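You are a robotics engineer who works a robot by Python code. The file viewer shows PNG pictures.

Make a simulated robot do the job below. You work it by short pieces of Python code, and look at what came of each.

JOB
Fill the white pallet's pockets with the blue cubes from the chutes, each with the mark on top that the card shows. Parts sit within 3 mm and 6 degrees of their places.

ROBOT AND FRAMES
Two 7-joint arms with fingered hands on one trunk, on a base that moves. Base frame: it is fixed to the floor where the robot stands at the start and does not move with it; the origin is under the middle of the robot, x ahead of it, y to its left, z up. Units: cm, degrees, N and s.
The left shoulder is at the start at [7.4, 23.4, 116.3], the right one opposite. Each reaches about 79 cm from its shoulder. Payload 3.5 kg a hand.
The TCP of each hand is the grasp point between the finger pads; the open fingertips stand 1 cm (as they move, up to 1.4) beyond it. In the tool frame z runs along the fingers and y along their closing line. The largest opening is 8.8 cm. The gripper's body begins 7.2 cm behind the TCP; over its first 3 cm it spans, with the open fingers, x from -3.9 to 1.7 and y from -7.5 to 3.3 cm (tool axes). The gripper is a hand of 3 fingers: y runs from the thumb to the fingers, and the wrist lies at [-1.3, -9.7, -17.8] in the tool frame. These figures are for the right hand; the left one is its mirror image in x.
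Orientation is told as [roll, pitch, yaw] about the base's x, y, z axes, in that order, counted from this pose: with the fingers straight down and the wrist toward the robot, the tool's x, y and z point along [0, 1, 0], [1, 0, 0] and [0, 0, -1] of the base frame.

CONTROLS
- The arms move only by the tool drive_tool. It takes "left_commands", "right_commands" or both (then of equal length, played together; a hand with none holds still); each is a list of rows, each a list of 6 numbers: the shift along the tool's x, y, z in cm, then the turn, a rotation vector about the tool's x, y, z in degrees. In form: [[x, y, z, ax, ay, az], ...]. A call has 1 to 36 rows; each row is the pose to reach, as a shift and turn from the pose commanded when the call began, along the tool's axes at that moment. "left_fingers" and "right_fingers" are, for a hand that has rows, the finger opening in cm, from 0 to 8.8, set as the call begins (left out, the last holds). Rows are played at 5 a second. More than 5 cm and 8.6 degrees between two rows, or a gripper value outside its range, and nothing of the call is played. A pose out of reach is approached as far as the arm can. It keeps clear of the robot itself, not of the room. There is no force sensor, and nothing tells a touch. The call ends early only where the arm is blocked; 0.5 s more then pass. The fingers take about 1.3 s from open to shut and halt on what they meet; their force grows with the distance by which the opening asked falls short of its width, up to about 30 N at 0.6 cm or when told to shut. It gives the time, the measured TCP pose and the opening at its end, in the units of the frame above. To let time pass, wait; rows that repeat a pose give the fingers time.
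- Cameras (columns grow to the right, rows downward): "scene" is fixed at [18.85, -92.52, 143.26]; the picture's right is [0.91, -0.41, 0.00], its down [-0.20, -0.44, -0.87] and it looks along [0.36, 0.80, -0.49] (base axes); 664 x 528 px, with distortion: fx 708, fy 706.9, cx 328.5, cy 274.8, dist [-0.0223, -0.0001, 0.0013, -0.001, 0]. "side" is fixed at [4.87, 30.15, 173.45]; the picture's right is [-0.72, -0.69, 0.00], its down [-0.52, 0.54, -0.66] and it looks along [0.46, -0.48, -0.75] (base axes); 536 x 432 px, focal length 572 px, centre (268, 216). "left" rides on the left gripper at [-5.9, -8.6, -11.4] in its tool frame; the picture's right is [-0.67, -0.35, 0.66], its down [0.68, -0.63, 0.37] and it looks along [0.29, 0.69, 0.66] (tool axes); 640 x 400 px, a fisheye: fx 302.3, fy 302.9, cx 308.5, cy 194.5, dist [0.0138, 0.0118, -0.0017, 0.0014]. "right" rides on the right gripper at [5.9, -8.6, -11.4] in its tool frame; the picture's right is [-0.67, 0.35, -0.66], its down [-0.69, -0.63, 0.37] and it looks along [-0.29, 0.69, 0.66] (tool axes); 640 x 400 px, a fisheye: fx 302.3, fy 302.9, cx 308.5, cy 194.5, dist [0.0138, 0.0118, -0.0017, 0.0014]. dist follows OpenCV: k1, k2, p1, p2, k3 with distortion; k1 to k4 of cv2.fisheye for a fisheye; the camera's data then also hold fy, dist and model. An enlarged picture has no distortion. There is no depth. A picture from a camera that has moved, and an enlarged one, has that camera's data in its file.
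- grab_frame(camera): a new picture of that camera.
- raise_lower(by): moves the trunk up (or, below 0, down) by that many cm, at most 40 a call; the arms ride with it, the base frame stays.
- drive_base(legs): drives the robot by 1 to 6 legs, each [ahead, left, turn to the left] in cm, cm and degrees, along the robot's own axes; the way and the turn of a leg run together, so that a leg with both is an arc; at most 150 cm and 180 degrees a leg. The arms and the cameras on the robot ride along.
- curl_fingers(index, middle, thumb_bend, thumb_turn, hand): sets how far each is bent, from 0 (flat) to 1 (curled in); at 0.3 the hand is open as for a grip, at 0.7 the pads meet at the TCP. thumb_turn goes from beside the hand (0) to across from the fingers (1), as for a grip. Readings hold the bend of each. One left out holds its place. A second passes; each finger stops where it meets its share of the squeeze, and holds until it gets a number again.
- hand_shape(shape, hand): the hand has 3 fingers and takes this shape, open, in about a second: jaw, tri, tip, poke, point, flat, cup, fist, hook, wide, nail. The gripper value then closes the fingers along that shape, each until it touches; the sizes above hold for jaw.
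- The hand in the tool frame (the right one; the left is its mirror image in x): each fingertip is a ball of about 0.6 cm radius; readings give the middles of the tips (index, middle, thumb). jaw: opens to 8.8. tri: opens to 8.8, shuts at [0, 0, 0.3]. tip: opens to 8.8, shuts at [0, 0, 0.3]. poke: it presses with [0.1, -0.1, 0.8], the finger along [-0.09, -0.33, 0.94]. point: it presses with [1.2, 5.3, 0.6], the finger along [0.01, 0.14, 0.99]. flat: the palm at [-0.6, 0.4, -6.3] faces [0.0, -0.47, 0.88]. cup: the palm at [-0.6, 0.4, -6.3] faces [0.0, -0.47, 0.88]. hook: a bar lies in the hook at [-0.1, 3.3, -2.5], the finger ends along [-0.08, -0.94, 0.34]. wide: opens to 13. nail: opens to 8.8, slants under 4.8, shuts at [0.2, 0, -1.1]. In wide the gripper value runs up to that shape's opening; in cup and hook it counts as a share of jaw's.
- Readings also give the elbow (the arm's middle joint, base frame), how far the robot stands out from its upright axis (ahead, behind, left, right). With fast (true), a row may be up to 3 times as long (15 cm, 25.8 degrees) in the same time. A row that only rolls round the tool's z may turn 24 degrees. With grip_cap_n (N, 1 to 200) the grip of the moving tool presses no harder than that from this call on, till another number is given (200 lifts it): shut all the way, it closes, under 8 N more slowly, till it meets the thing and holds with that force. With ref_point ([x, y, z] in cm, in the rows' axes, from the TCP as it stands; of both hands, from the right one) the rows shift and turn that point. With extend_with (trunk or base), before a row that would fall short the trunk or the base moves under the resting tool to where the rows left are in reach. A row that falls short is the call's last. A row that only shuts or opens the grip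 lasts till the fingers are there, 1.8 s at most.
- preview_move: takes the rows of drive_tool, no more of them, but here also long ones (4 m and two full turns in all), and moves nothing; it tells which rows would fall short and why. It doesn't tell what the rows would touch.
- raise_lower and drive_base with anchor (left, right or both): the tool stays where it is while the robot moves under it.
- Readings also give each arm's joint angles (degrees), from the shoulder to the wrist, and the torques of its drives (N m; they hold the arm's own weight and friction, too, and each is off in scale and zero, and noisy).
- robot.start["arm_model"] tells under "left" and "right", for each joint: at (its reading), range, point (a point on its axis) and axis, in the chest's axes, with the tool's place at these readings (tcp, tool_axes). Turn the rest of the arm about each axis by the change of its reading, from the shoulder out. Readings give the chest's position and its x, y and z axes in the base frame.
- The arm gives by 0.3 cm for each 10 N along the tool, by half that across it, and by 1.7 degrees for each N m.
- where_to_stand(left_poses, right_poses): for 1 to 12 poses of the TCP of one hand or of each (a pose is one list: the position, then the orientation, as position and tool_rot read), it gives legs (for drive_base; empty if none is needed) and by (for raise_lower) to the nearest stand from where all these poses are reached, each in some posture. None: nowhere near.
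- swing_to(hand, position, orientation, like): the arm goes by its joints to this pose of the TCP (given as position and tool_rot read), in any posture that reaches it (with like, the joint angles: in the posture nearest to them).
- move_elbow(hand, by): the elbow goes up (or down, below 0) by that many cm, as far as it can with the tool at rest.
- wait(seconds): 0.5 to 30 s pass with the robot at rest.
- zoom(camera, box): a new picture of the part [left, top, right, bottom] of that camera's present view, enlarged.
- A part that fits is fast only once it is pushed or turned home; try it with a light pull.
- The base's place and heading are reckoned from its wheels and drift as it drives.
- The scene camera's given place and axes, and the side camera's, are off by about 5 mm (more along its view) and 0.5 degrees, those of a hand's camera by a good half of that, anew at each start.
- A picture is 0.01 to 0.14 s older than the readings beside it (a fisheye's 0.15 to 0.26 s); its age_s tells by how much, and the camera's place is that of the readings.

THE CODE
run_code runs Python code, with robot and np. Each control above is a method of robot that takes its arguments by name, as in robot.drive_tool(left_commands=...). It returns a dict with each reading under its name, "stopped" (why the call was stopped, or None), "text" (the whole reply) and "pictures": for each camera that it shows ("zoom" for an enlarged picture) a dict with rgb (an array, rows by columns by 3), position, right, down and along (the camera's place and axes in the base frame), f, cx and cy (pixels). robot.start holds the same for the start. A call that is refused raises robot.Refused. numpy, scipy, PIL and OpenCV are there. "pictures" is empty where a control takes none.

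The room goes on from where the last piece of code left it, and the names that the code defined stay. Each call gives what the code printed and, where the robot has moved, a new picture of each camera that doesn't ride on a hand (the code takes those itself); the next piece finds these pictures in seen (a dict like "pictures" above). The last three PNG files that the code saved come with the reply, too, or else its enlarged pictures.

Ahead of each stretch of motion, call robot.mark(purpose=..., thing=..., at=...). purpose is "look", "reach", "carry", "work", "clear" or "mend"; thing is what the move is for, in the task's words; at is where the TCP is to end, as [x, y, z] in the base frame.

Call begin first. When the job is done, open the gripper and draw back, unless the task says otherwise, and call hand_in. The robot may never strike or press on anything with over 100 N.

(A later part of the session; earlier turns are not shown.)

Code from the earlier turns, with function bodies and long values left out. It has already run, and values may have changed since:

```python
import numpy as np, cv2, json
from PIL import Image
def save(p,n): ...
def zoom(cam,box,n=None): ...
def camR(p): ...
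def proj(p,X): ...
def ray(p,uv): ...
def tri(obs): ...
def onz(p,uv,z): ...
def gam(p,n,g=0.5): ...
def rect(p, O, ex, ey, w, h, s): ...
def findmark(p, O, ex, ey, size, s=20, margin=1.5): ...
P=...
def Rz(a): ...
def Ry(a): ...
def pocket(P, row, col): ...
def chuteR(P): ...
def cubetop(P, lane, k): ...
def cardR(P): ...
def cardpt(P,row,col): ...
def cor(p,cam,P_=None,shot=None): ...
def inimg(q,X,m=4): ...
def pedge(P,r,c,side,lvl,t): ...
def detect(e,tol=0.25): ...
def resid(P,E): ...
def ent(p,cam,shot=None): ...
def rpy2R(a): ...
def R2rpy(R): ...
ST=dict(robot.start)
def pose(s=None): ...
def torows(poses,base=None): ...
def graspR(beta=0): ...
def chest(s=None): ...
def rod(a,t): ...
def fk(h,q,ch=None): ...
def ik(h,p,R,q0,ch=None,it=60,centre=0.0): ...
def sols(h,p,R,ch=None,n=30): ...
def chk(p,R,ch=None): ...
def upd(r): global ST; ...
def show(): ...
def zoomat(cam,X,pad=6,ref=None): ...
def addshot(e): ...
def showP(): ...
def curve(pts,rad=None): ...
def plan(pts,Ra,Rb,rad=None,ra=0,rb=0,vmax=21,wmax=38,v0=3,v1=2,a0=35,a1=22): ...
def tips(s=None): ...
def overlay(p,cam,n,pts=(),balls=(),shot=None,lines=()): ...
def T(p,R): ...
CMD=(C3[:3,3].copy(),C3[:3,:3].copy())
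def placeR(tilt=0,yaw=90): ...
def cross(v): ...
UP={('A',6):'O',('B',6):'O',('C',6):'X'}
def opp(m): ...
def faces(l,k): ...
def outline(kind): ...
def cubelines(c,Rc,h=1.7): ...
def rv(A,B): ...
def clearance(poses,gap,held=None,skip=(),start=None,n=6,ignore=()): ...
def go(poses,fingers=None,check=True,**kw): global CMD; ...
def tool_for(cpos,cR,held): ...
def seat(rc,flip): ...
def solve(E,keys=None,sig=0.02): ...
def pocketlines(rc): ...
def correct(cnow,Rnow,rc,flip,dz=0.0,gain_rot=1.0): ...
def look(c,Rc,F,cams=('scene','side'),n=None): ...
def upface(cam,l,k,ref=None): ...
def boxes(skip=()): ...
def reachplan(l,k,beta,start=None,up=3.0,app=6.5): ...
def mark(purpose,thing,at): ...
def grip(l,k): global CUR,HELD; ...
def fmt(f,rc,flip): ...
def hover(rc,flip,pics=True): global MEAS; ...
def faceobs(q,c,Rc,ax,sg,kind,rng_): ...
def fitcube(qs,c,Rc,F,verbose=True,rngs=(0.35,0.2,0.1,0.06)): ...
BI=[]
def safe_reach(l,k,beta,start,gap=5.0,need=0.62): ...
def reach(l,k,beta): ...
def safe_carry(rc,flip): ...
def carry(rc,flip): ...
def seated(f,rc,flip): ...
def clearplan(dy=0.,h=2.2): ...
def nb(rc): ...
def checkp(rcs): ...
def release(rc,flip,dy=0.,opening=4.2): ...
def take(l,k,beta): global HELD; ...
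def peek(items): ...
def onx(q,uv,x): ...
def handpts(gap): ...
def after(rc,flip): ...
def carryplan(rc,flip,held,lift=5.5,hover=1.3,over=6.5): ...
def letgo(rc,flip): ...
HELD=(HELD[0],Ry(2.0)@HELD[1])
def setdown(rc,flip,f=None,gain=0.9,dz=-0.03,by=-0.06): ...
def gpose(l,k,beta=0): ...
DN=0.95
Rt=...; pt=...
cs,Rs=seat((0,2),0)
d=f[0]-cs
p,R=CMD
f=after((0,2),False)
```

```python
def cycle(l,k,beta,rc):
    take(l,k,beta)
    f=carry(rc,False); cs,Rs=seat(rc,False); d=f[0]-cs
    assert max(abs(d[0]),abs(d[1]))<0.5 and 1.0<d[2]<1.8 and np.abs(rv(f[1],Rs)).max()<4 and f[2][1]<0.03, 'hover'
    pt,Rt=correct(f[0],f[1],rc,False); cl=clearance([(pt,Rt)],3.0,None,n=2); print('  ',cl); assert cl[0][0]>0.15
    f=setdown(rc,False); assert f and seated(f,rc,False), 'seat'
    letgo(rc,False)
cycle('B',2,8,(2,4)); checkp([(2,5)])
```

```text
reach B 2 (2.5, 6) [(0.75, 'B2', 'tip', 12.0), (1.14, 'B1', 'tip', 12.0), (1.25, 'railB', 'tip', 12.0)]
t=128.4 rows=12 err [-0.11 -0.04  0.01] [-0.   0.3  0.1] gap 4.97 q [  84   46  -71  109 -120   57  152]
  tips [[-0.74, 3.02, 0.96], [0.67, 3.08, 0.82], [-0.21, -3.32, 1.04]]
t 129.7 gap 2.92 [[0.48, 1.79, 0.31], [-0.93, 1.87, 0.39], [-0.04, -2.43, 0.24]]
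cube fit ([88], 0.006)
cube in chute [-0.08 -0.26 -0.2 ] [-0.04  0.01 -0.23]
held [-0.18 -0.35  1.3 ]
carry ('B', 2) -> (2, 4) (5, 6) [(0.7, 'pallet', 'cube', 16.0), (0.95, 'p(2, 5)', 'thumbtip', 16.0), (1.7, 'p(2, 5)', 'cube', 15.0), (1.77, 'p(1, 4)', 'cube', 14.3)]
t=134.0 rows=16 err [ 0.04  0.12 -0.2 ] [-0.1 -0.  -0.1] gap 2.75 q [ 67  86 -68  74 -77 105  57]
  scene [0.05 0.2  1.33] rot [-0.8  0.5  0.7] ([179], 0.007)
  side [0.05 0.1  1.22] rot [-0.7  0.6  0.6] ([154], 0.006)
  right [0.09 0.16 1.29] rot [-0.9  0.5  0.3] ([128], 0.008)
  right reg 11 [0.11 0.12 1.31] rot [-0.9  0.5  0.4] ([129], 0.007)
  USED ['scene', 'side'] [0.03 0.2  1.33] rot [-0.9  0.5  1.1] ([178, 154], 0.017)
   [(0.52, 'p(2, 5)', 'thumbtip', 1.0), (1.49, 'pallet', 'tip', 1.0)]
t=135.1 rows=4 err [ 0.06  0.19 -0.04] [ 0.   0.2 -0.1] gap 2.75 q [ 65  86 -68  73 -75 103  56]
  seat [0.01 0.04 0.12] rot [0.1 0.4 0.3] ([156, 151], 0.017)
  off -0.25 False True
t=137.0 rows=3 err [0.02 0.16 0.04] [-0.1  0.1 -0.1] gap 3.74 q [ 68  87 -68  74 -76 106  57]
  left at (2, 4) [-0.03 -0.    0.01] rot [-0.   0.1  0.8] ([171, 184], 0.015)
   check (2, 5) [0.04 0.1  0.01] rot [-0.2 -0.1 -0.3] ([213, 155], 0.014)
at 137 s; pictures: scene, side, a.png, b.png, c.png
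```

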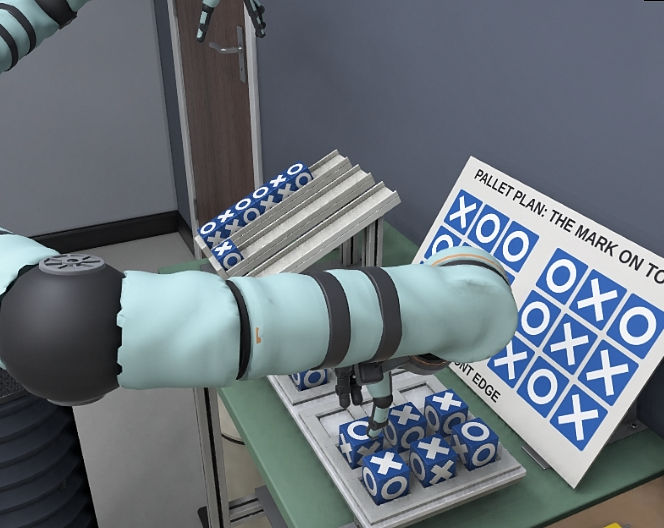

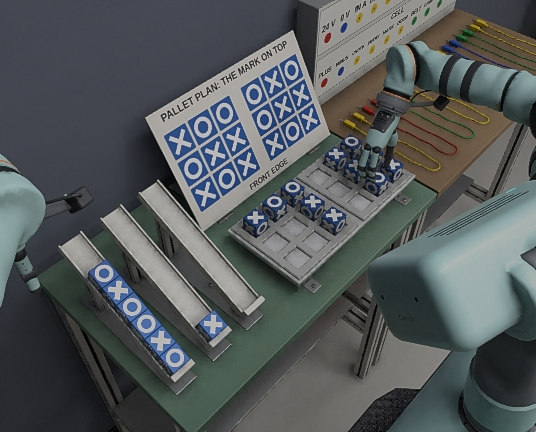

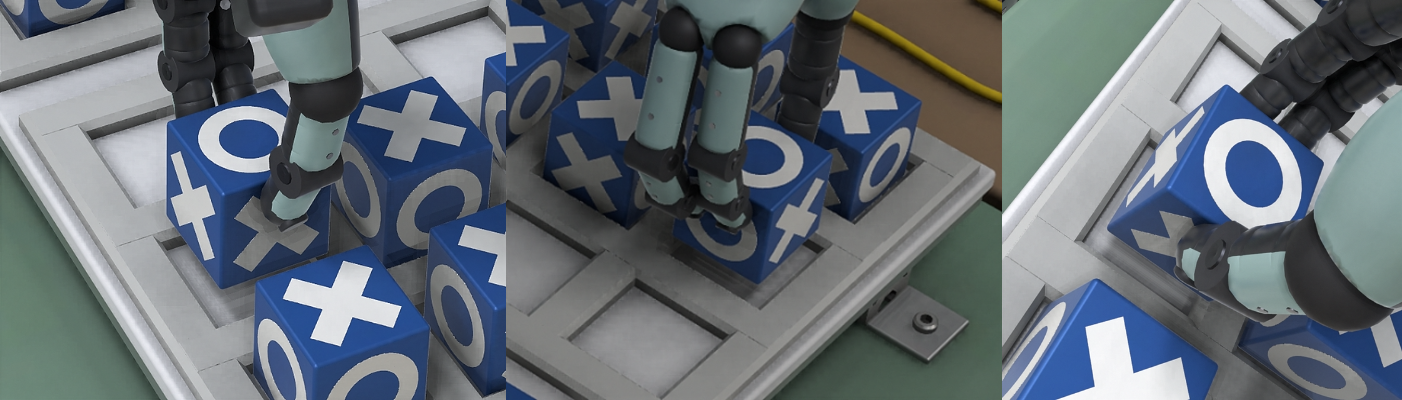

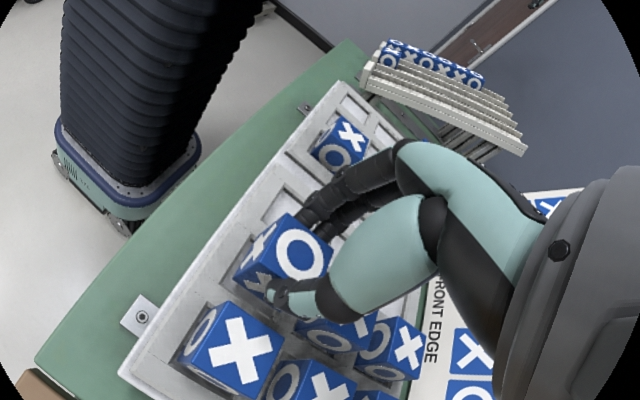

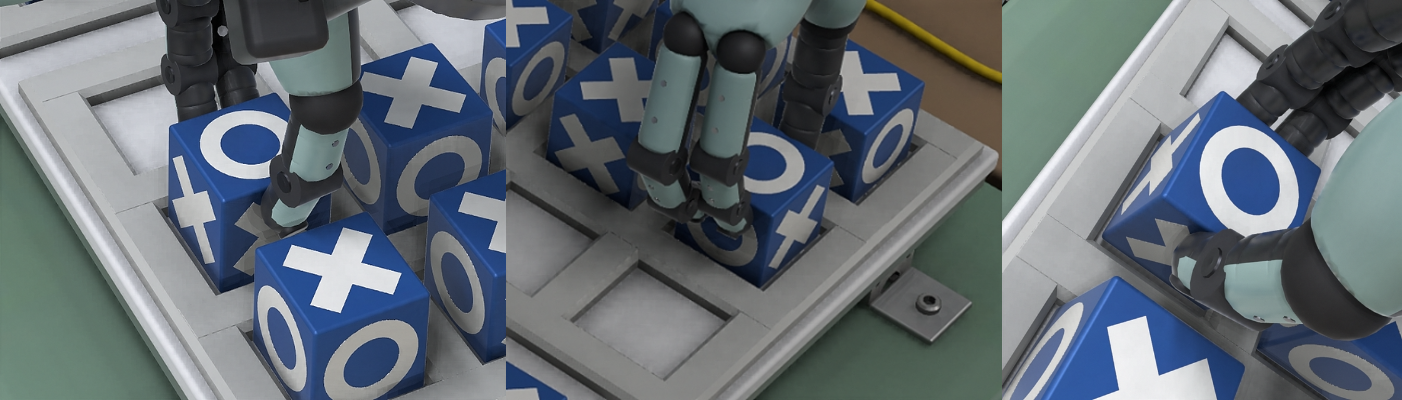

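```python
cycle('B',1,8,(2,3))
cycle('A',6,0,(0,3)); checkp([(2,4),(0,4),(2,3)])
```

```text
reach B 1 (2.5, 6) [(0.75, 'B1', 'tip', 15.0), (0.79, 'stopB', 'tip', 15.0), (1.25, 'railB', 'tip', 15.0)]
t=141.1 rows=15 err [-0.01  0.13  0.02] [-0.3  0.2 -0.3] gap 4.92 q [  84   46  -74  115 -126   56  160]
  tips [[-0.63, 3.15, 0.92], [0.79, 3.19, 0.87], [0.02, -3.15, 0.94]]
t 142.4 gap 2.98 [[0.51, 1.83, 0.28], [-0.9, 1.96, 0.3], [0.03, -2.26, 0.23]]
cube fit ([94], 0.003)
cube in chute [ 0.04 -0.16 -0.06] [ 0.06 -0.11 -0.15]
held [-0.03 -0.27  1.29]
carry ('B', 1) -> (2, 3) (5, 6) [(0.7, 'pallet', 'cube', 15.0), (0.96, 'p(2, 4)', 'thumbtip', 15.0), (1.71, 'stopC', 'cube', 3.0), (1.8, 'p(2, 4)', 'cube', 14.0)]
t=146.4 rows=15 err [ 0.01 -0.19  0.35] [0.1 0.1 0.1] gap 2.84 q [ 68  86 -67  83 -75  97  69]
  scene [0.06 0.1  1.66] rot [-0.2 -0.6 -0.2] ([108], 0.007)
  side [-0.04  0.14  1.74] rot [-0.4 -0.7  0. ] ([103], 0.008)
  right [ 0.07 -0.04  1.53] rot [-0.3 -0.1 -0.1] ([97], 0.003)
  right reg 11 [0.1  0.04 1.64] rot [-0.3 -0.1 -0.1] ([98], 0.003)
  USED ['scene', 'side'] [0.02 0.07 1.67] rot [-0.5 -0.6  0.3] ([108, 103], 0.015)
   [(0.38, 'p(2, 4)', 'IP', 1.0), (1.08, 'pallet', 'tip', 1.0)]
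t=147.5 rows=4 err [ 0.05 -0.04  0.28] [ 0.   0.2 -0. ] gap 2.84 q [ 69  86 -71  83 -72  95  68]
  seat [0.01 0.05 0.  ] rot [-0.2  0.1 -0.3] ([87, 100], 0.015)
  off -0.19 False True
t=149.3 rows=3 err [0.11 0.08 0.22] [ 0.   0.2 -0.1] gap 3.69 q [ 72  87 -70  83 -73  98  68]
  left at (2, 3) [-0.02  0.08  0.01] rot [-0.2 -0.1 -0.2] ([98, 121], 0.012)
reach A 6 (2.5, 6) [(0.75, 'A6', 'tip', 16.0), (1.14, 'A5', 'tip', 16.0), (1.27, 'p(2, 4)', 'thumbtip', 0.3)]
t=153.4 rows=16 err [-0.    0.04  0.16] [-0.   0.1 -0.1] gap 4.86 q [  97   27  -72   72 -108   56  132]
  tips [[-0.6, 3.14, 1.12], [0.89, 3.11, 0.97], [0.08, -3.13, 1.02]]
t 154.7 gap 3.03 [[0.41, 1.92, 0.33], [-0.89, 2.0, 0.31], [0.06, -2.24, 0.22]]
cube fit ([102], 0.015)
cube in chute [-0.01 -0.11 -0.1 ] [ 0.28 -0.47 -0.6 ]
held [ 0.05 -0.27  1.28]
carry ('A', 6) -> (0, 3) (5, 6) [(0.7, 'pallet', 'cube', 17.0), (0.85, 'p(0, 4)', 'thumbtip', 17.0), (1.69, 'p(0, 4)', 'cube', 17.0), (2.07, 'railC', 'cube', 7.0)]
t=159.3 rows=17 err [ 0.06 -0.12  0.36] [ 0.   0.1 -0.2] gap 2.92 q [ 78  70 -72  56 -79 102  56]
  scene [0.01 0.14 1.73] rot [-1.  -0.3 -0.2] ([179], 0.004)
  side [-0.03  0.09  1.72] rot [-0.9 -0.3 -0.1] ([167], 0.007)
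  right [-0.06 -0.03  1.66] rot [-0.9 -0.4 -0.3] ([164], 0.004)
  right reg 13 [0.05 0.1  1.7 ] rot [-0.9 -0.5 -0.3] ([164], 0.004)
  USED ['scene', 'side'] [-0.03  0.11  1.76] rot [-1.1 -0.3  0.2] ([179, 166], 0.014)
   [(0.19, 'p(0, 4)', 'IP', 1.0), (1.11, 'pallet', 'tip', 1.0)]
t=160.5 rows=4 err [0.   0.04 0.31] [-0.   0.1  0.1] gap 2.98 q [ 77  68 -72  54 -78 101  54]
  seat [0.04 0.01 0.  ] rot [-0.1  0.1  1.6] ([160, 163], 0.015)
  off -0.1 False True
t=162.7 rows=3 err [-0.01 -0.15  0.02] [-0.1  0.1  0.1] gap 3.74 q [ 79  69 -72  54 -79 104  55]
  left at (0, 3) [0.05 0.01 0.  ] rot [-0.  -0.   1.5] ([184, 192], 0.014)
   check (2, 4) [-0.02  0.    0.01] rot [0.1 0.1 0.8] ([190, 192], 0.015)
   check (0, 4) [-0.11  0.07  0.01] rot [-0.3 -0.1  0. ] ([192, 173], 0.014)
   check (2, 3) [-0.02  0.07  0.01] rot [-0.3 -0.1 -0.3] ([120, 141], 0.012)
at 163 s; pictures: scene, side, a.png, b.png, c.png
```

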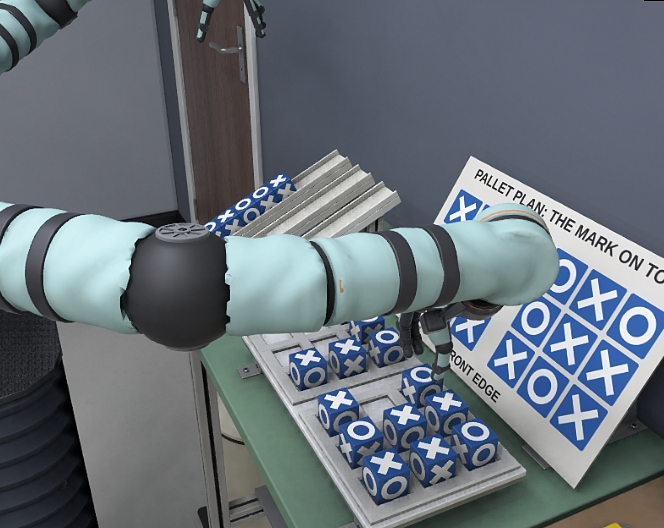

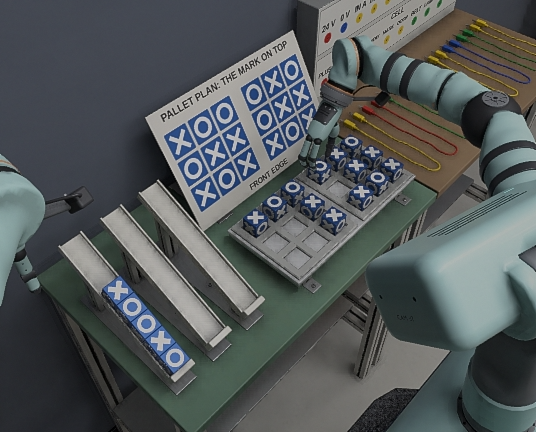

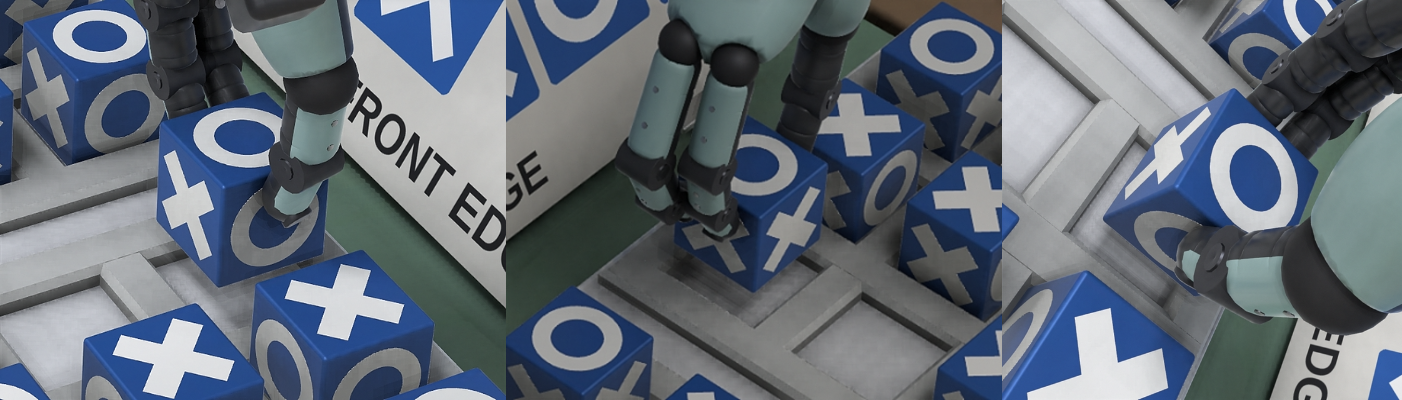

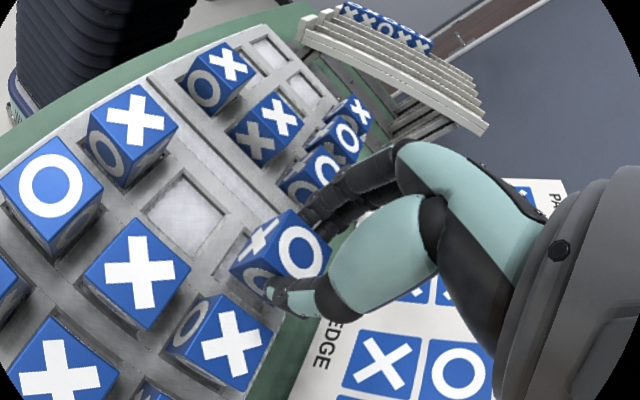

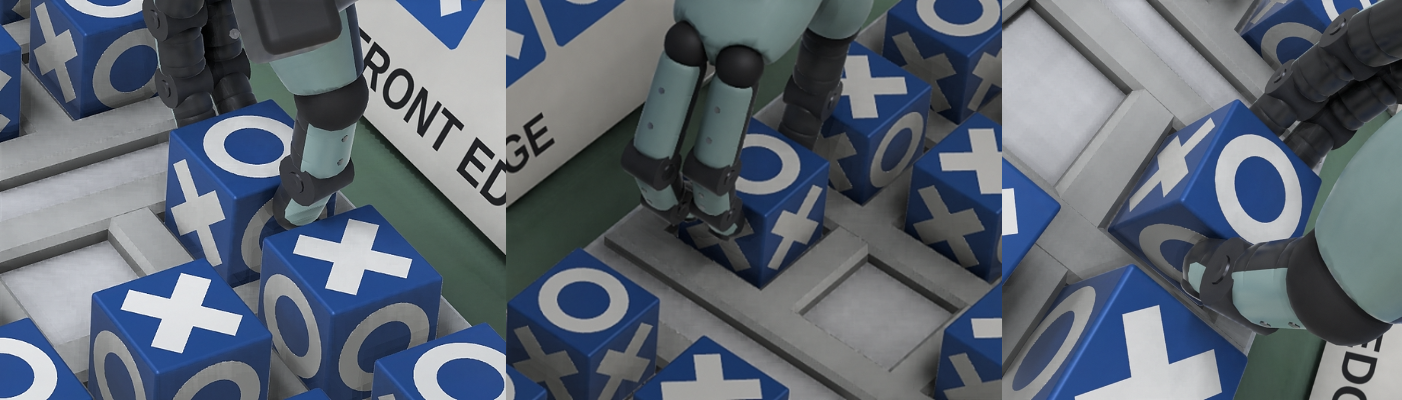

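```python
def cycle(l,k,beta,rc):
    take(l,k,beta)
    f=carry(rc,False); cs,Rs=seat(rc,False); d=f[0]-cs
    assert max(abs(d[0]),abs(d[1]))<0.5 and 1.0<d[2]<1.95 and np.abs(rv(f[1],Rs)).max()<4 and f[2][1]<0.03, 'hover'
    ez=pose()[0][2]-CMD[0][2]; dz=-0.03+0.6*max(0,ez-0.1)
    pt,Rt=correct(f[0],f[1],rc,False,dz=max(ez,0)); cl=clearance([(pt,Rt)],3.0,None,n=2); print('  ',cl); assert cl[0][0]>0.15
    f=setdown(rc,False,dz=dz); assert f and seated(f,rc,False), 'seat'
    letgo(rc,False)
cycle('A',5,0,(1,1))
cycle('A',4,0,(1,3)); checkp([(1,2),(1,4),(1,1)])
```

```text
reach A 5 (2.5, 6) [(0.75, 'A5', 'tip', 16.0), (1.08, 'p(0, 4)', 'thumbtip', 0.3), (1.14, 'A4', 'tip', 16.0)]
t=167.0 rows=16 err [-0.02  0.08 -0.  ] [-0.   0.3 -0.2] gap 4.87 q [  96   30  -74   82 -114   54  142]
  tips [[-0.6, 3.03, 0.95], [0.75, 3.04, 0.87], [-0.16, -3.09, 1.06]]
t 168.3 gap 3.03 [[0.55, 1.95, 0.31], [-0.85, 1.95, 0.32], [0.04, -2.28, 0.24]]
cube fit ([91], 0.007)
cube in chute [-0.18 -0.26 -0.07] [ 0.16 -0.13 -0.18]
held [ 0.05 -0.33  1.33]
carry ('A', 5) -> (1, 1) (5, 6) [(0.7, 'pallet', 'cube', 13.0), (0.96, 'p(1, 2)', 'thumbtip', 13.0), (1.72, 'p(1, 2)', 'cube', 13.0), (1.86, 'p(0, 1)', 'cube', 11.3)]
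t=172.0 rows=13 err [0.19 0.09 0.04] [-0.2  0.3 -0.2] gap 2.91 q [ 75  74 -66  92 -78  78  94]
  scene [0.11 0.2  1.47] rot [-0.5 -0.3 -0.3] ([98], 0.004)
  side [0.01 0.21 1.56] rot [-0.5 -0.6 -0.1] ([89], 0.008)
  right [0.03 0.19 1.51] rot [-0.4 -0.3 -0.5] ([102], 0.005)
  right reg 10 [0.08 0.05 1.5 ] rot [-0.4 -0.3 -0.5] ([102], 0.005)
  USED ['scene', 'side'] [0.06 0.16 1.5 ] rot [-0.6 -0.4  0.2] ([97, 88], 0.014)
   [(0.57, 'p(1, 2)', 'thumbtip', 1.0), (1.45, 'pallet', 'tip', 1.0)]
t=173.1 rows=4 err [0.17 0.08 0.03] [ 0.1  0.2 -0. ] gap 2.91 q [ 73  73 -66  91 -77  77  92]
  seat [0.03 0.03 0.01] rot [-0.1  0.   0. ] ([73, 80], 0.015)
  off -0.11 False True
t=174.8 rows=3 err [-0.04  0.12 -0.04] [ 0.1  0.2 -0. ] gap 3.66 q [ 75  74 -67  91 -76  78  92]
  left at (1, 1) [ 0.02 -0.02  0.  ] rot [-0.6  0.   0. ] ([84, 119], 0.016)
reach A 4 (2.5, 6) [(0.75, 'A4', 'tip', 13.0), (1.14, 'A3', 'tip', 13.0), (1.35, 'railA', 'tip', 13.0)]
t=178.6 rows=13 err [ 0.03 -0.05  0.02] [-0.   0.3 -0.1] gap 4.87 q [  95   32  -76   90 -120   53  151]
  tips [[-0.5, 3.06, 0.93], [0.86, 3.04, 0.94], [-0.1, -3.14, 1.06]]
t 179.9 gap 2.8 [[0.47, 2.02, 0.27], [-0.92, 2.0, 0.4], [-0.05, -2.17, 0.31]]
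cube fit ([95], 0.005)
cube in chute [-0.15 -0.26 -0.13] [ 0.12 -0.14 -0.38]
held [ 0.06 -0.18  1.29]
carry ('A', 4) -> (1, 3) (5, 6) [(0.7, 'pallet', 'cube', 17.0), (0.78, 'p(1, 4)', 'thumbtip', 17.0), (1.69, 'p(1, 4)', 'cube', 17.0), (1.82, 'p(2, 3)', 'cube', 15.3)]
t=184.4 rows=17 err [-0.06  0.    0.07] [-0.1  0.1  0.1] gap 2.78 q [ 72  81 -70  75 -73  93  64]
  scene [0.05 0.11 1.44] rot [-0.6  0.5  0.8] ([99], 0.003)
  side [ 0.05 -0.05  1.32] rot [-0.3  0.4  1.4] ([86], 0.005)
  right [-0.02 -0.11  1.46] rot [-0.6  0.3  0.6] ([101], 0.002)
  right reg 6 [ 0.06 -0.03  1.41] rot [-0.5  0.2  0.6] ([101], 0.002)
  USED ['scene', 'side'] [-0.01  0.07  1.48] rot [-1.   0.6  1.8] ([100, 85], 0.015)
   [(0.47, 'p(1, 4)', 'thumbtip', 1.0), (1.48, 'pallet', 'thumbtip', 1.0)]
t=185.5 rows=4 err [-0.07  0.07  0.2 ] [0.2 0.2 0. ] gap 2.78 q [ 70  81 -69  75 -71  90  65]
  seat [-0.03  0.01  0.1 ] rot [0.1 0.5 0.2] ([81, 83], 0.016)
  off -0.12 False True
t=187.3 rows=3 err [ 0.02 -0.11  0.08] [0.1 0.2 0. ] gap 3.65 q [ 72  82 -69  75 -72  92  65]
  left at (1, 3) [-0.   -0.05  0.01] rot [-0.4  0.2  0.3] ([108, 118], 0.014)
   check (1, 2) [-0.    0.09  0.  ] rot [-0.4 -0.   0.6] ([179, 195], 0.013)
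   check (1, 4) [-0.02  0.05  0.01] rot [-0.3 -0.1  0.2] ([196, 160], 0.014)
   check (1, 1) [ 0.02 -0.01  0.01] rot [-0.6 -0.6  0. ] ([24, 139], 0.012)
at 187 s; pictures: scene, side, a.png, b.png, c.png
```

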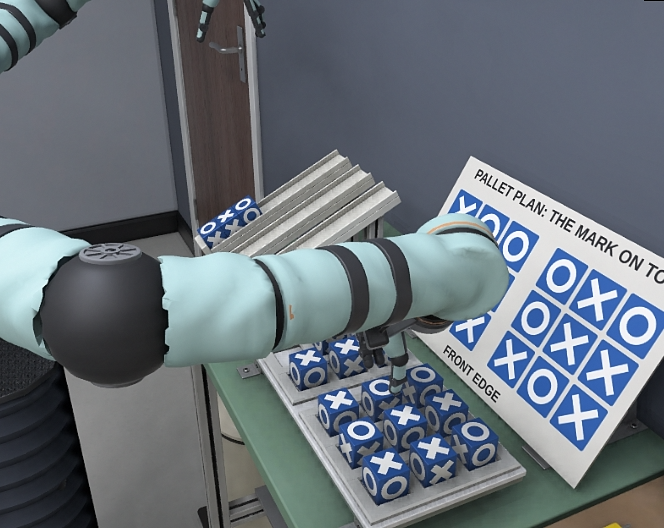

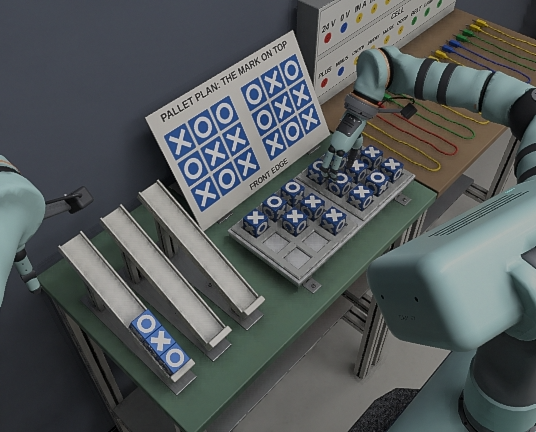

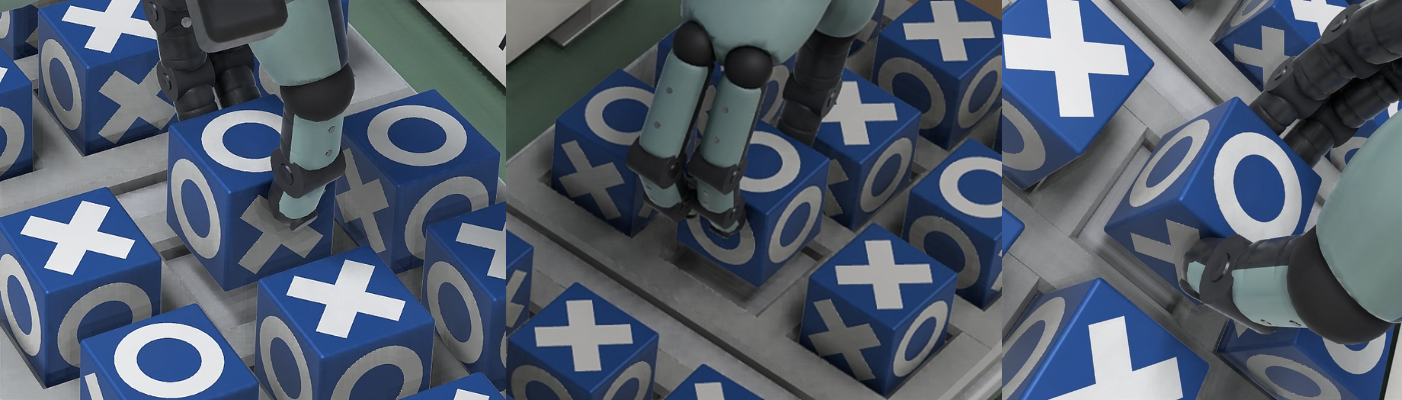

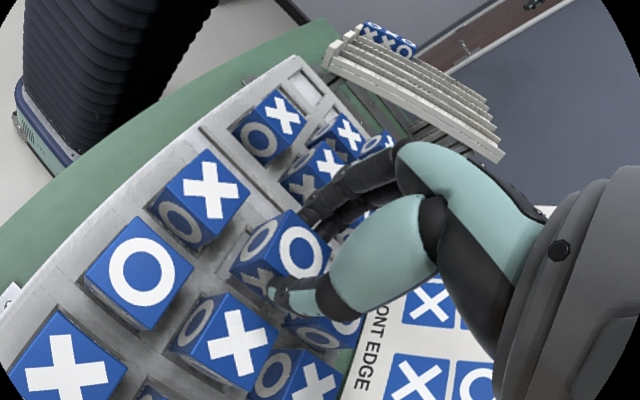

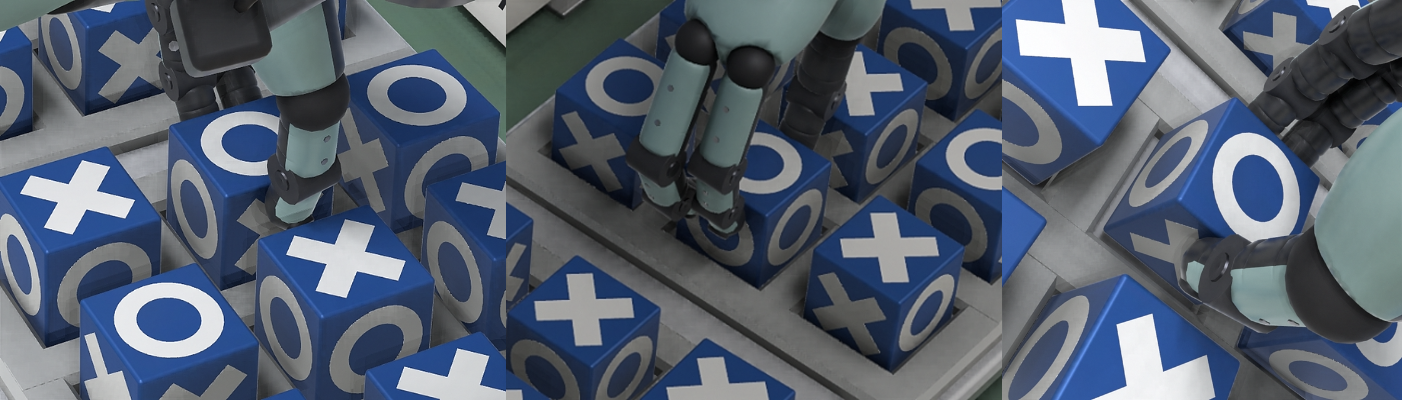

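```python
cycle('A',3,5,(2,1))
cycle('A',2,9,(2,0)); checkp([(2,2),(2,1)])
```

```text
reach A 3 (2.5, 6) [(0.75, 'A3', 'tip', 16.0), (1.14, 'A2', 'tip', 16.0), (1.28, 'railA', 'tip', 16.0)]
t=191.6 rows=16 err [0.05 0.03 0.13] [-0.2  0.1  0. ] gap 4.91 q [  94   32  -77   94 -118   54  154]
  tips [[-0.51, 3.13, 1.13], [0.89, 3.02, 0.87], [0.0, -3.03, 1.05]]
t 192.9 gap 2.79 [[0.54, 1.85, 0.28], [-0.92, 1.81, 0.43], [0.07, -2.46, 0.29]]
cube fit ([97], 0.002)
cube in chute [-0.06 -0.09  0.05] [ 0.07 -0.12 -0.23]
held [ 0.06 -0.35  1.39]
carry ('A', 3) -> (2, 1) (5, 6) [(0.7, 'pallet', 'cube', 13.0), (1.03, 'p(2, 2)', 'thumbtip', 13.0), (1.76, 'p(2, 2)', 'cube', 12.0), (1.81, 'p(1, 1)', 'cube', 11.3)]
t=196.8 rows=13 err [0.07 0.02 0.06] [ 0.  -0.2  0. ] gap 2.58 q [ 72  79 -67 102 -75  77  97]
  scene [0.1  0.18 1.46] rot [-0.5 -0.4 -0.3] ([95], 0.003)
  side [0.08 0.03 1.42] rot [-0.3 -0.6  0.4] ([101], 0.006)
  right [-0.03  0.06  1.48] rot [-0.2  0.4 -0.8] ([98], 0.003)
  right reg 4 [-0.03  0.06  1.48] rot [-0.2  0.4 -0.8] ([98], 0.003)
  USED ['scene', 'side'] [0.04 0.08 1.52] rot [-0.8 -0.6  0.6] ([97, 101], 0.013)
   [(0.64, 'p(2, 2)', 'IP', 1.0), (1.45, 'pallet', 'tip', 1.0)]
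t=197.9 rows=4 err [0.06 0.09 0.11] [-0.3 -0.1  0.1] gap 2.57 q [ 71  78 -68 101 -75  75  97]
  seat [-0.01  0.02  0.08] rot [-0.5 -0.2  0.4] ([68, 101], 0.016)
  off -0.28 False True
t=199.9 rows=4 err [-0.14 -0.07  0.13] [-0.4 -0.1  0.1] gap 3.67 q [ 73  80 -66 102 -74  78  97]
  left at (2, 1) [-0.   -0.04  0.01] rot [-0.2 -0.2  0.3] ([82, 122], 0.012)
reach A 2 (2.5, 6) [(0.75, 'A2', 'tip', 13.0), (1.14, 'A1', 'tip', 13.0), (1.23, 'railA', 'tip', 13.0)]
t=203.6 rows=13 err [0.11 0.06 0.09] [-0.2  0.1  0.2] gap 5.0 q [  93   33  -78   98 -118   54  159]
  tips [[-0.45, 3.15, 0.92], [0.87, 3.08, 0.78], [0.11, -3.08, 0.94]]
t 204.9 gap 2.8 [[0.52, 1.85, 0.28], [-0.91, 2.02, 0.38], [-0.11, -2.52, 0.34]]
cube fit ([96], 0.007)
cube in chute [-0.1  -0.13 -0.02] [ 0.07 -0.2  -0.21]
held [-0.04 -0.37  1.23]
carry ('A', 2) -> (2, 0) (5, 6) [(0.7, 'pallet', 'cube', 12.0), (1.05, 'p(2, 1)', 'thumbtip', 12.0), (1.84, 'p(2, 1)', 'cube', 12.0), (2.57, 'p(1, 1)', 'cube', 11.0)]
t=208.6 rows=12 err [0.06 0.14 0.09] [-0.  -0.2 -0.1] gap 2.74 q [ 76  72 -69 102 -76  76 107]
  scene [0.04 0.35 1.43] rot [-0.7  0.1 -1.1] ([65], 0.009)
  side [-0.05  0.24  1.54] rot [-0.5 -0.2 -0.7] ([93], 0.005)
  right [0.01 0.03 1.47] rot [-0.4  0.1 -1. ] ([98], 0.004)
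  right reg 3 [0.01 0.03 1.47] rot [-0.4  0.1 -1. ] ([98], 0.004)
  USED ['scene', 'side'] [-0.03  0.22  1.52] rot [-0.7 -0.3 -0.4] ([65, 93], 0.011)
   [(0.51, 'p(2, 1)', 'IP', 1.0), (1.27, 'pallet', 'tip', 1.0)]
t=209.8 rows=4 err [-0.12  0.02  0.03] [ 0.1 -0.   0.1] gap 2.67 q [ 75  71 -71 100 -75  75 104]
  seat [ 0.07 -0.04 -0.01] rot [-0.5 -0.3  1.4] ([34, 87], 0.012)
  off -0.23 False True
t=211.7 rows=3 err [ 0.08 -0.07 -0.12] [ 0.1 -0.   0.1] gap 3.76 q [ 77  73 -70 101 -75  77 104]
  left at (2, 0) [ 0.03 -0.08  0.  ] rot [-0.2  0.2  2.2] ([77, 127], 0.016)
   check (2, 2) [0.06 0.   0.01] rot [-0.4 -0.2  2.4] ([208, 197], 0.016)
   check (2, 1) [ 0.   -0.04  0.01] rot [-0.1 -0.1  0.3] ([106, 122], 0.012)
at 212 s; pictures: scene, side, a.png, b.png, c.png
```

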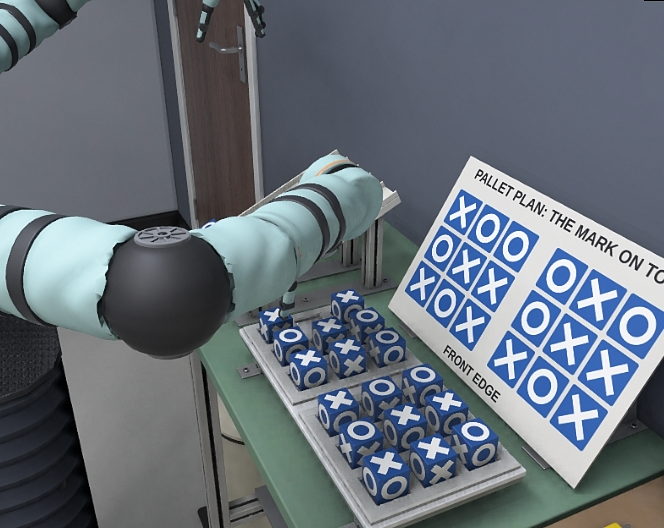

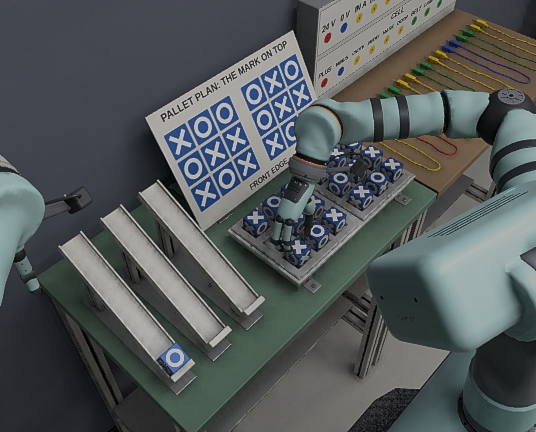

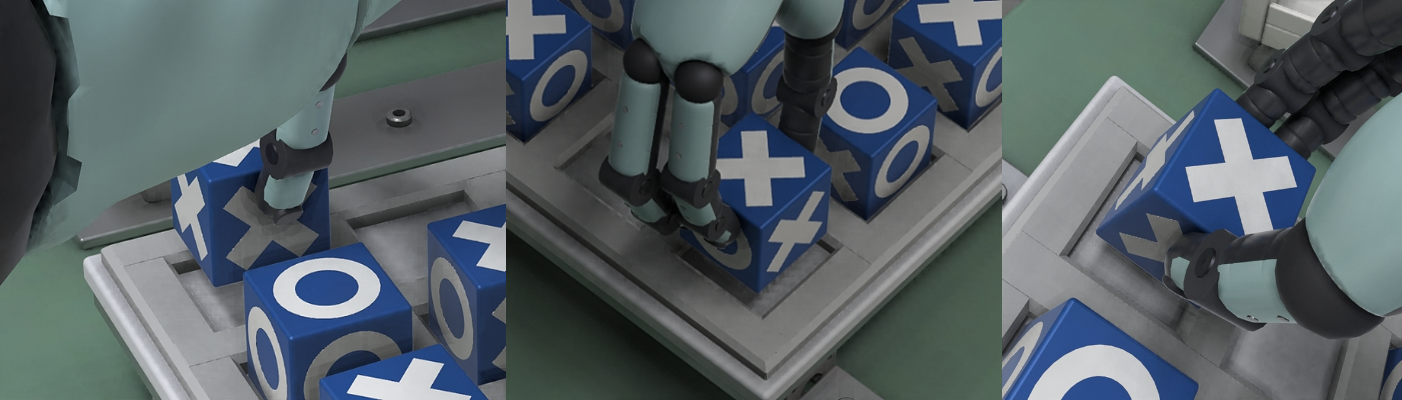

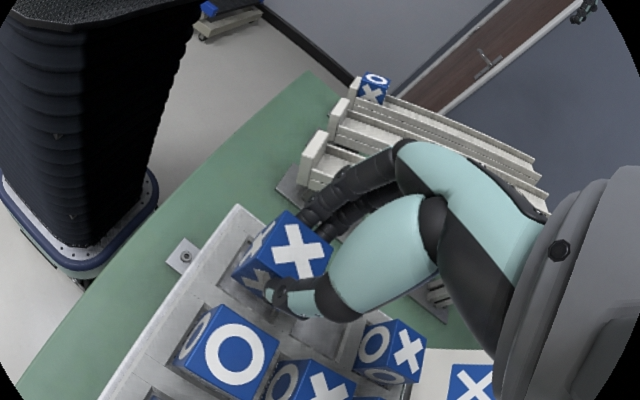

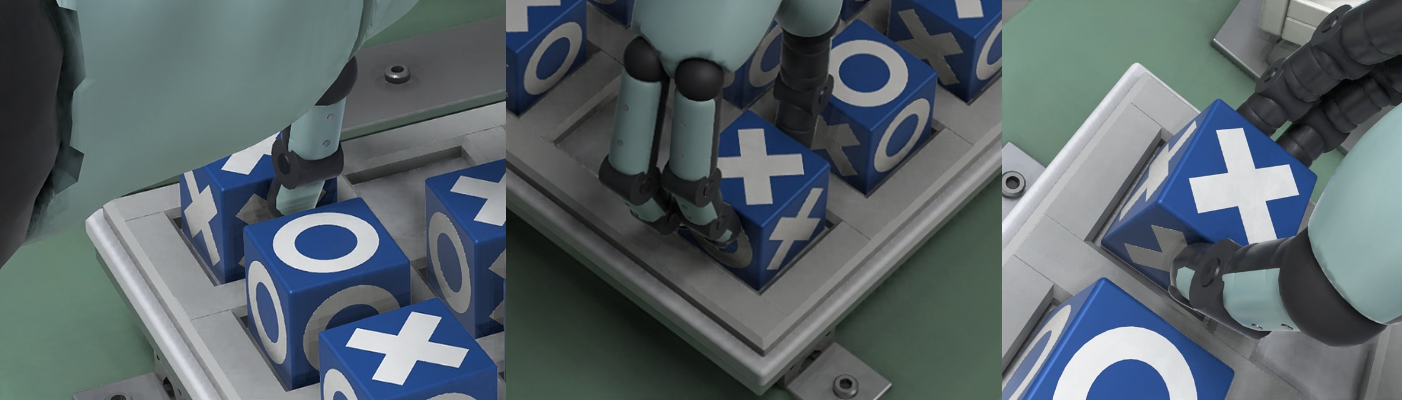

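```python
cycle('A',1,12,(1,0))
p,R=CMD; end=np.array([46.,-17.,118.])
ps=plan([p,p+[0,0,9],end],R,placeR(5),ra=2,rb=0,v0=5)
print(clearance(ps[1:],8.8,None,start=ps[0],n=2))
mark('clear','filled pallet',end); go(ps,8.8)
def rectop(q): return rect(q,(pocket(P,1,2)+pocket(P,1,3))/2+[0,0,3.41],Rz(P['pyaw'])@[0,-1,0],Rz(P['pyaw'])@[-1,0,0],40,19,25)
allp=[pocket(P,r_,c)+[a,b,z] for r_ in(0,2) for c in(0,5) for a in(-4,4) for b in(-4,4) for z in(0,4)]
Image.fromarray(np.vstack([rectop(cor(zoomat(cam,allp,2),cam)) for cam in('scene','side')])).save('f1.png')
for r_ in range(3):
    for c in range(6): checkp([(r_,c)])
Zc2=zoom('scene',[380,140,664,500],'f2.png')
Image.fromarray(zoom('scene',[150,130,560,528])['rgb']).save('f3.png')
```

```text
reach A 1 (2.5, 6) [(0.75, 'A1', 'tip', 11.0), (0.8, 'stopA', 'tip', 11.0), (1.2, 'railA', 'tip', 11.0)]
t=214.8 rows=11 err [0.11 0.25 0.1 ] [-0.2  0.1  0. ] gap 4.84 q [  93   33  -80  102 -120   53  165]
  tips [[-0.39, 3.23, 1.1], [1.02, 3.37, 0.81], [0.07, -2.87, 1.05]]
t 216.1 gap 3.07 [[0.54, 2.03, 0.32], [-0.99, 2.04, 0.31], [0.02, -2.29, 0.31]]
cube fit ([104], 0.006)
cube in chute [-0.06 -0.04 -0.09] [-0.02 -0.   -0.24]
held [ 0.03 -0.28  1.33]
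carry ('A', 1) -> (1, 0) (5, 6) [(0.7, 'pallet', 'cube', 12.0), (0.99, 'p(1, 1)', 'thumbtip', 12.0), (1.74, 'stopB', 'cube', 2.7), (1.76, 'p(2, 0)', 'cube', 10.3)]
t=219.6 rows=12 err [-0.17  0.04  0.09] [-0.   0.   0.2] gap 2.89 q [ 81  63 -72  83 -76  86  97]
  scene [-0.02  0.29  1.53] rot [-1.4 -2.2 -0.2] ([107], 0.003)
  side [0.02 0.18 1.38] rot [-1.2 -2.4  0.5] ([107], 0.005)
  right [-0.04  0.23  1.46] rot [-1.4 -2.2 -0.3] ([105], 0.006)
  right reg 1 [-0.04  0.23  1.46] rot [-1.4 -2.2 -0.3] ([105], 0.006)
  USED ['scene', 'side'] [-0.06  0.27  1.54] rot [-1.5 -2.3  0.6] ([107, 107], 0.012)
   [(0.41, 'p(1, 1)', 'IP', 1.0), (1.28, 'pallet', 'tip', 1.0)]
t=220.9 rows=4 err [-0.01  0.05  0.2 ] [ 0.  -0.2  0.1] gap 2.89 q [ 80  62 -73  80 -74  86  94]
  seat [ 0.03 -0.01  0.01] rot [-0.3 -0.1  0.1] ([81, 102], 0.015)
  off -0.08 False True
t=222.8 rows=3 err [0.04 0.08 0.03] [ 0.  -0.2  0.1] gap 3.62 q [ 82  63 -72  81 -74  88  95]
  left at (1, 0) [ 0.03 -0.02  0.  ] rot [-0.3 -0.   0.1] ([93, 129], 0.014)
[(3.16, 'p(1, 1)', 'thumbtip', 0.3), (4.27, 'p(1, 0)', 'tip', 0.3)]
t=224.9 rows=9 err [-0.05 -0.11  0.02] [ 0.1  0.3 -0.1] gap 8.48 q [103  76 -63  98 -76  92 110]
   check (0, 0) [-0.05  0.   -0.  ] rot [-0.3 -0.1  0.3] ([166, 210], 0.016)
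   check (0, 1) [ 0.07 -0.11  0.  ] rot [-0.2 -0.   1.2] ([183, 212], 0.016)
   check (0, 2) [ 0.09 -0.13  0.  ] rot [-0.  -0.2  0.4] ([207, 206], 0.013)
   check (0, 3) [0.05 0.01 0.  ] rot [ 0.  -0.1  1.5] ([194, 212], 0.013)
   check (0, 4) [-0.11  0.07  0.01] rot [-0.4 -0.1  0. ] ([192, 184], 0.014)
   check (0, 5) [-0.11  0.12  0.01] rot [-0.  -0.1  0.6] ([207, 186], 0.014)
   check (1, 0) [ 0.04 -0.02  0.  ] rot [-0.3  0.1  0.1] ([108, 141], 0.014)
   check (1, 1) [ 0.02 -0.02  0.  ] rot [-0.5  0.1  0. ] ([111, 138], 0.015)
   check (1, 2) [-0.    0.09  0.  ] rot [-0.3  0.   0.6] ([191, 194], 0.013)
   check (1, 3) [-0.   -0.05  0.01] rot [-0.3  0.1  0.3] ([125, 141], 0.015)
   check (1, 4) [-0.03  0.06  0.01] rot [-0.3 -0.1  0.2] ([192, 177], 0.013)
   check (1, 5) [-0.02 -0.13  0.02] rot [-0.4  0.1  0.1] ([206, 176], 0.015)
   check (2, 0) [ 0.04 -0.09  0.  ] rot [-0.3  0.2  2.2] ([102, 144], 0.015)
   check (2, 1) [ 0.   -0.04  0.01] rot [-0.1 -0.2  0.3] ([106, 139], 0.013)
   check (2, 2) [0.06 0.   0.01] rot [-0.3 -0.2  2.4] ([209, 198], 0.016)
   check (2, 3) [-0.02  0.07  0.01] rot [-0.3 -0.1 -0.3] ([122, 141], 0.013)
   check (2, 4) [-0.03 -0.    0.01] rot [0.  0.1 0.8] ([190, 194], 0.016)
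   check (2, 5) [0.04 0.1  0.01] rot [-0.2 -0.1 -0.3] ([213, 184], 0.014)
at 225 s; pictures: scene, side, f1.png, f2.png, f3.png
```

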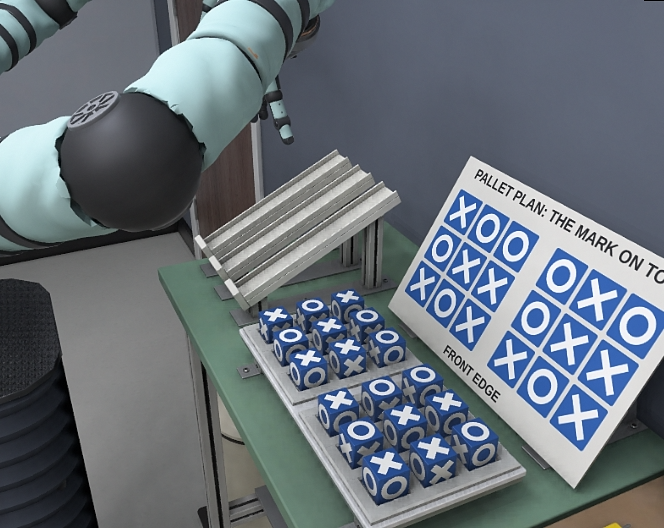

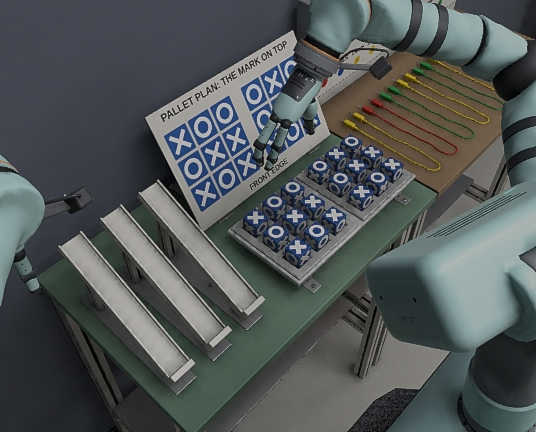

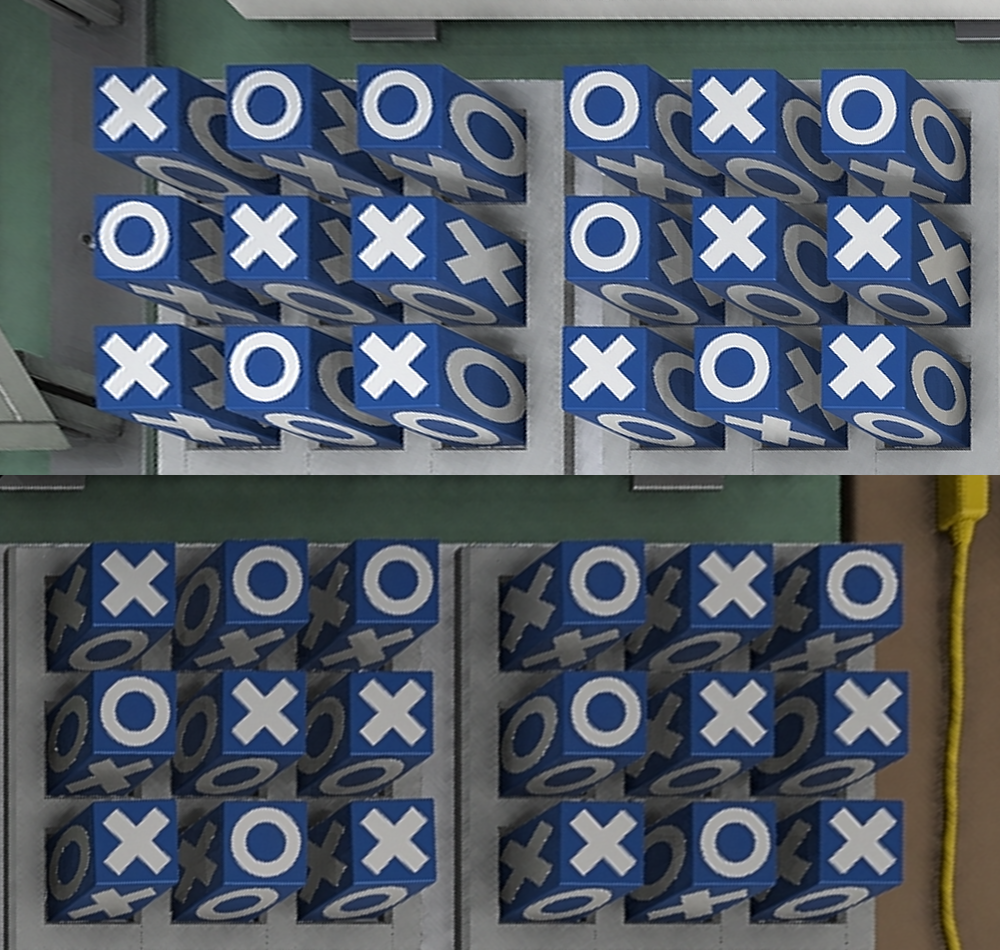

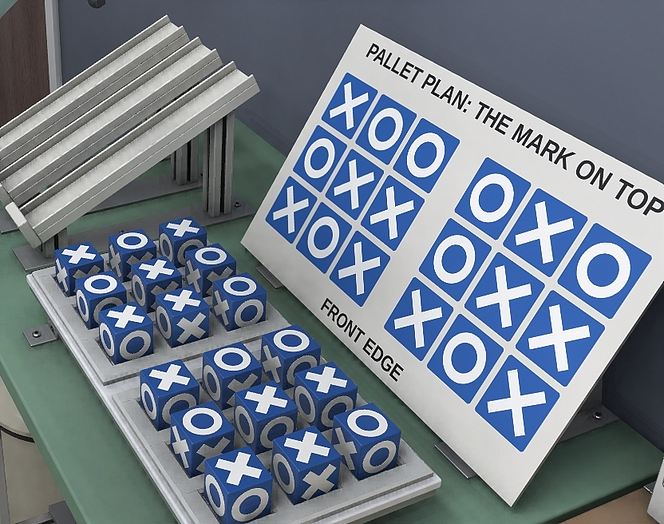

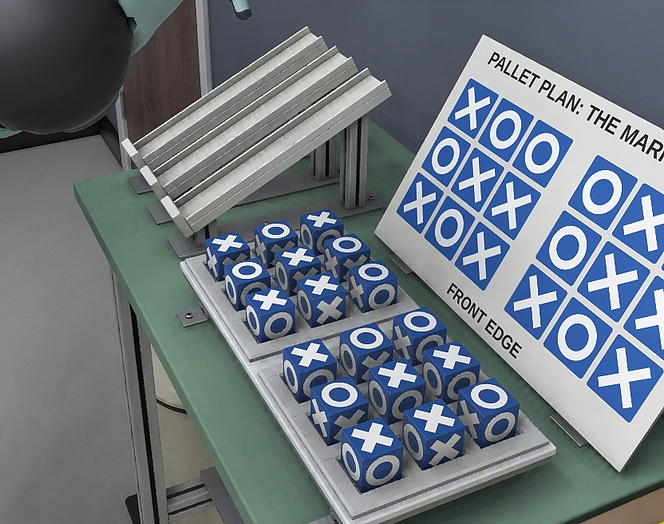

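Request:
hand_in()

```text
Handed in.
```

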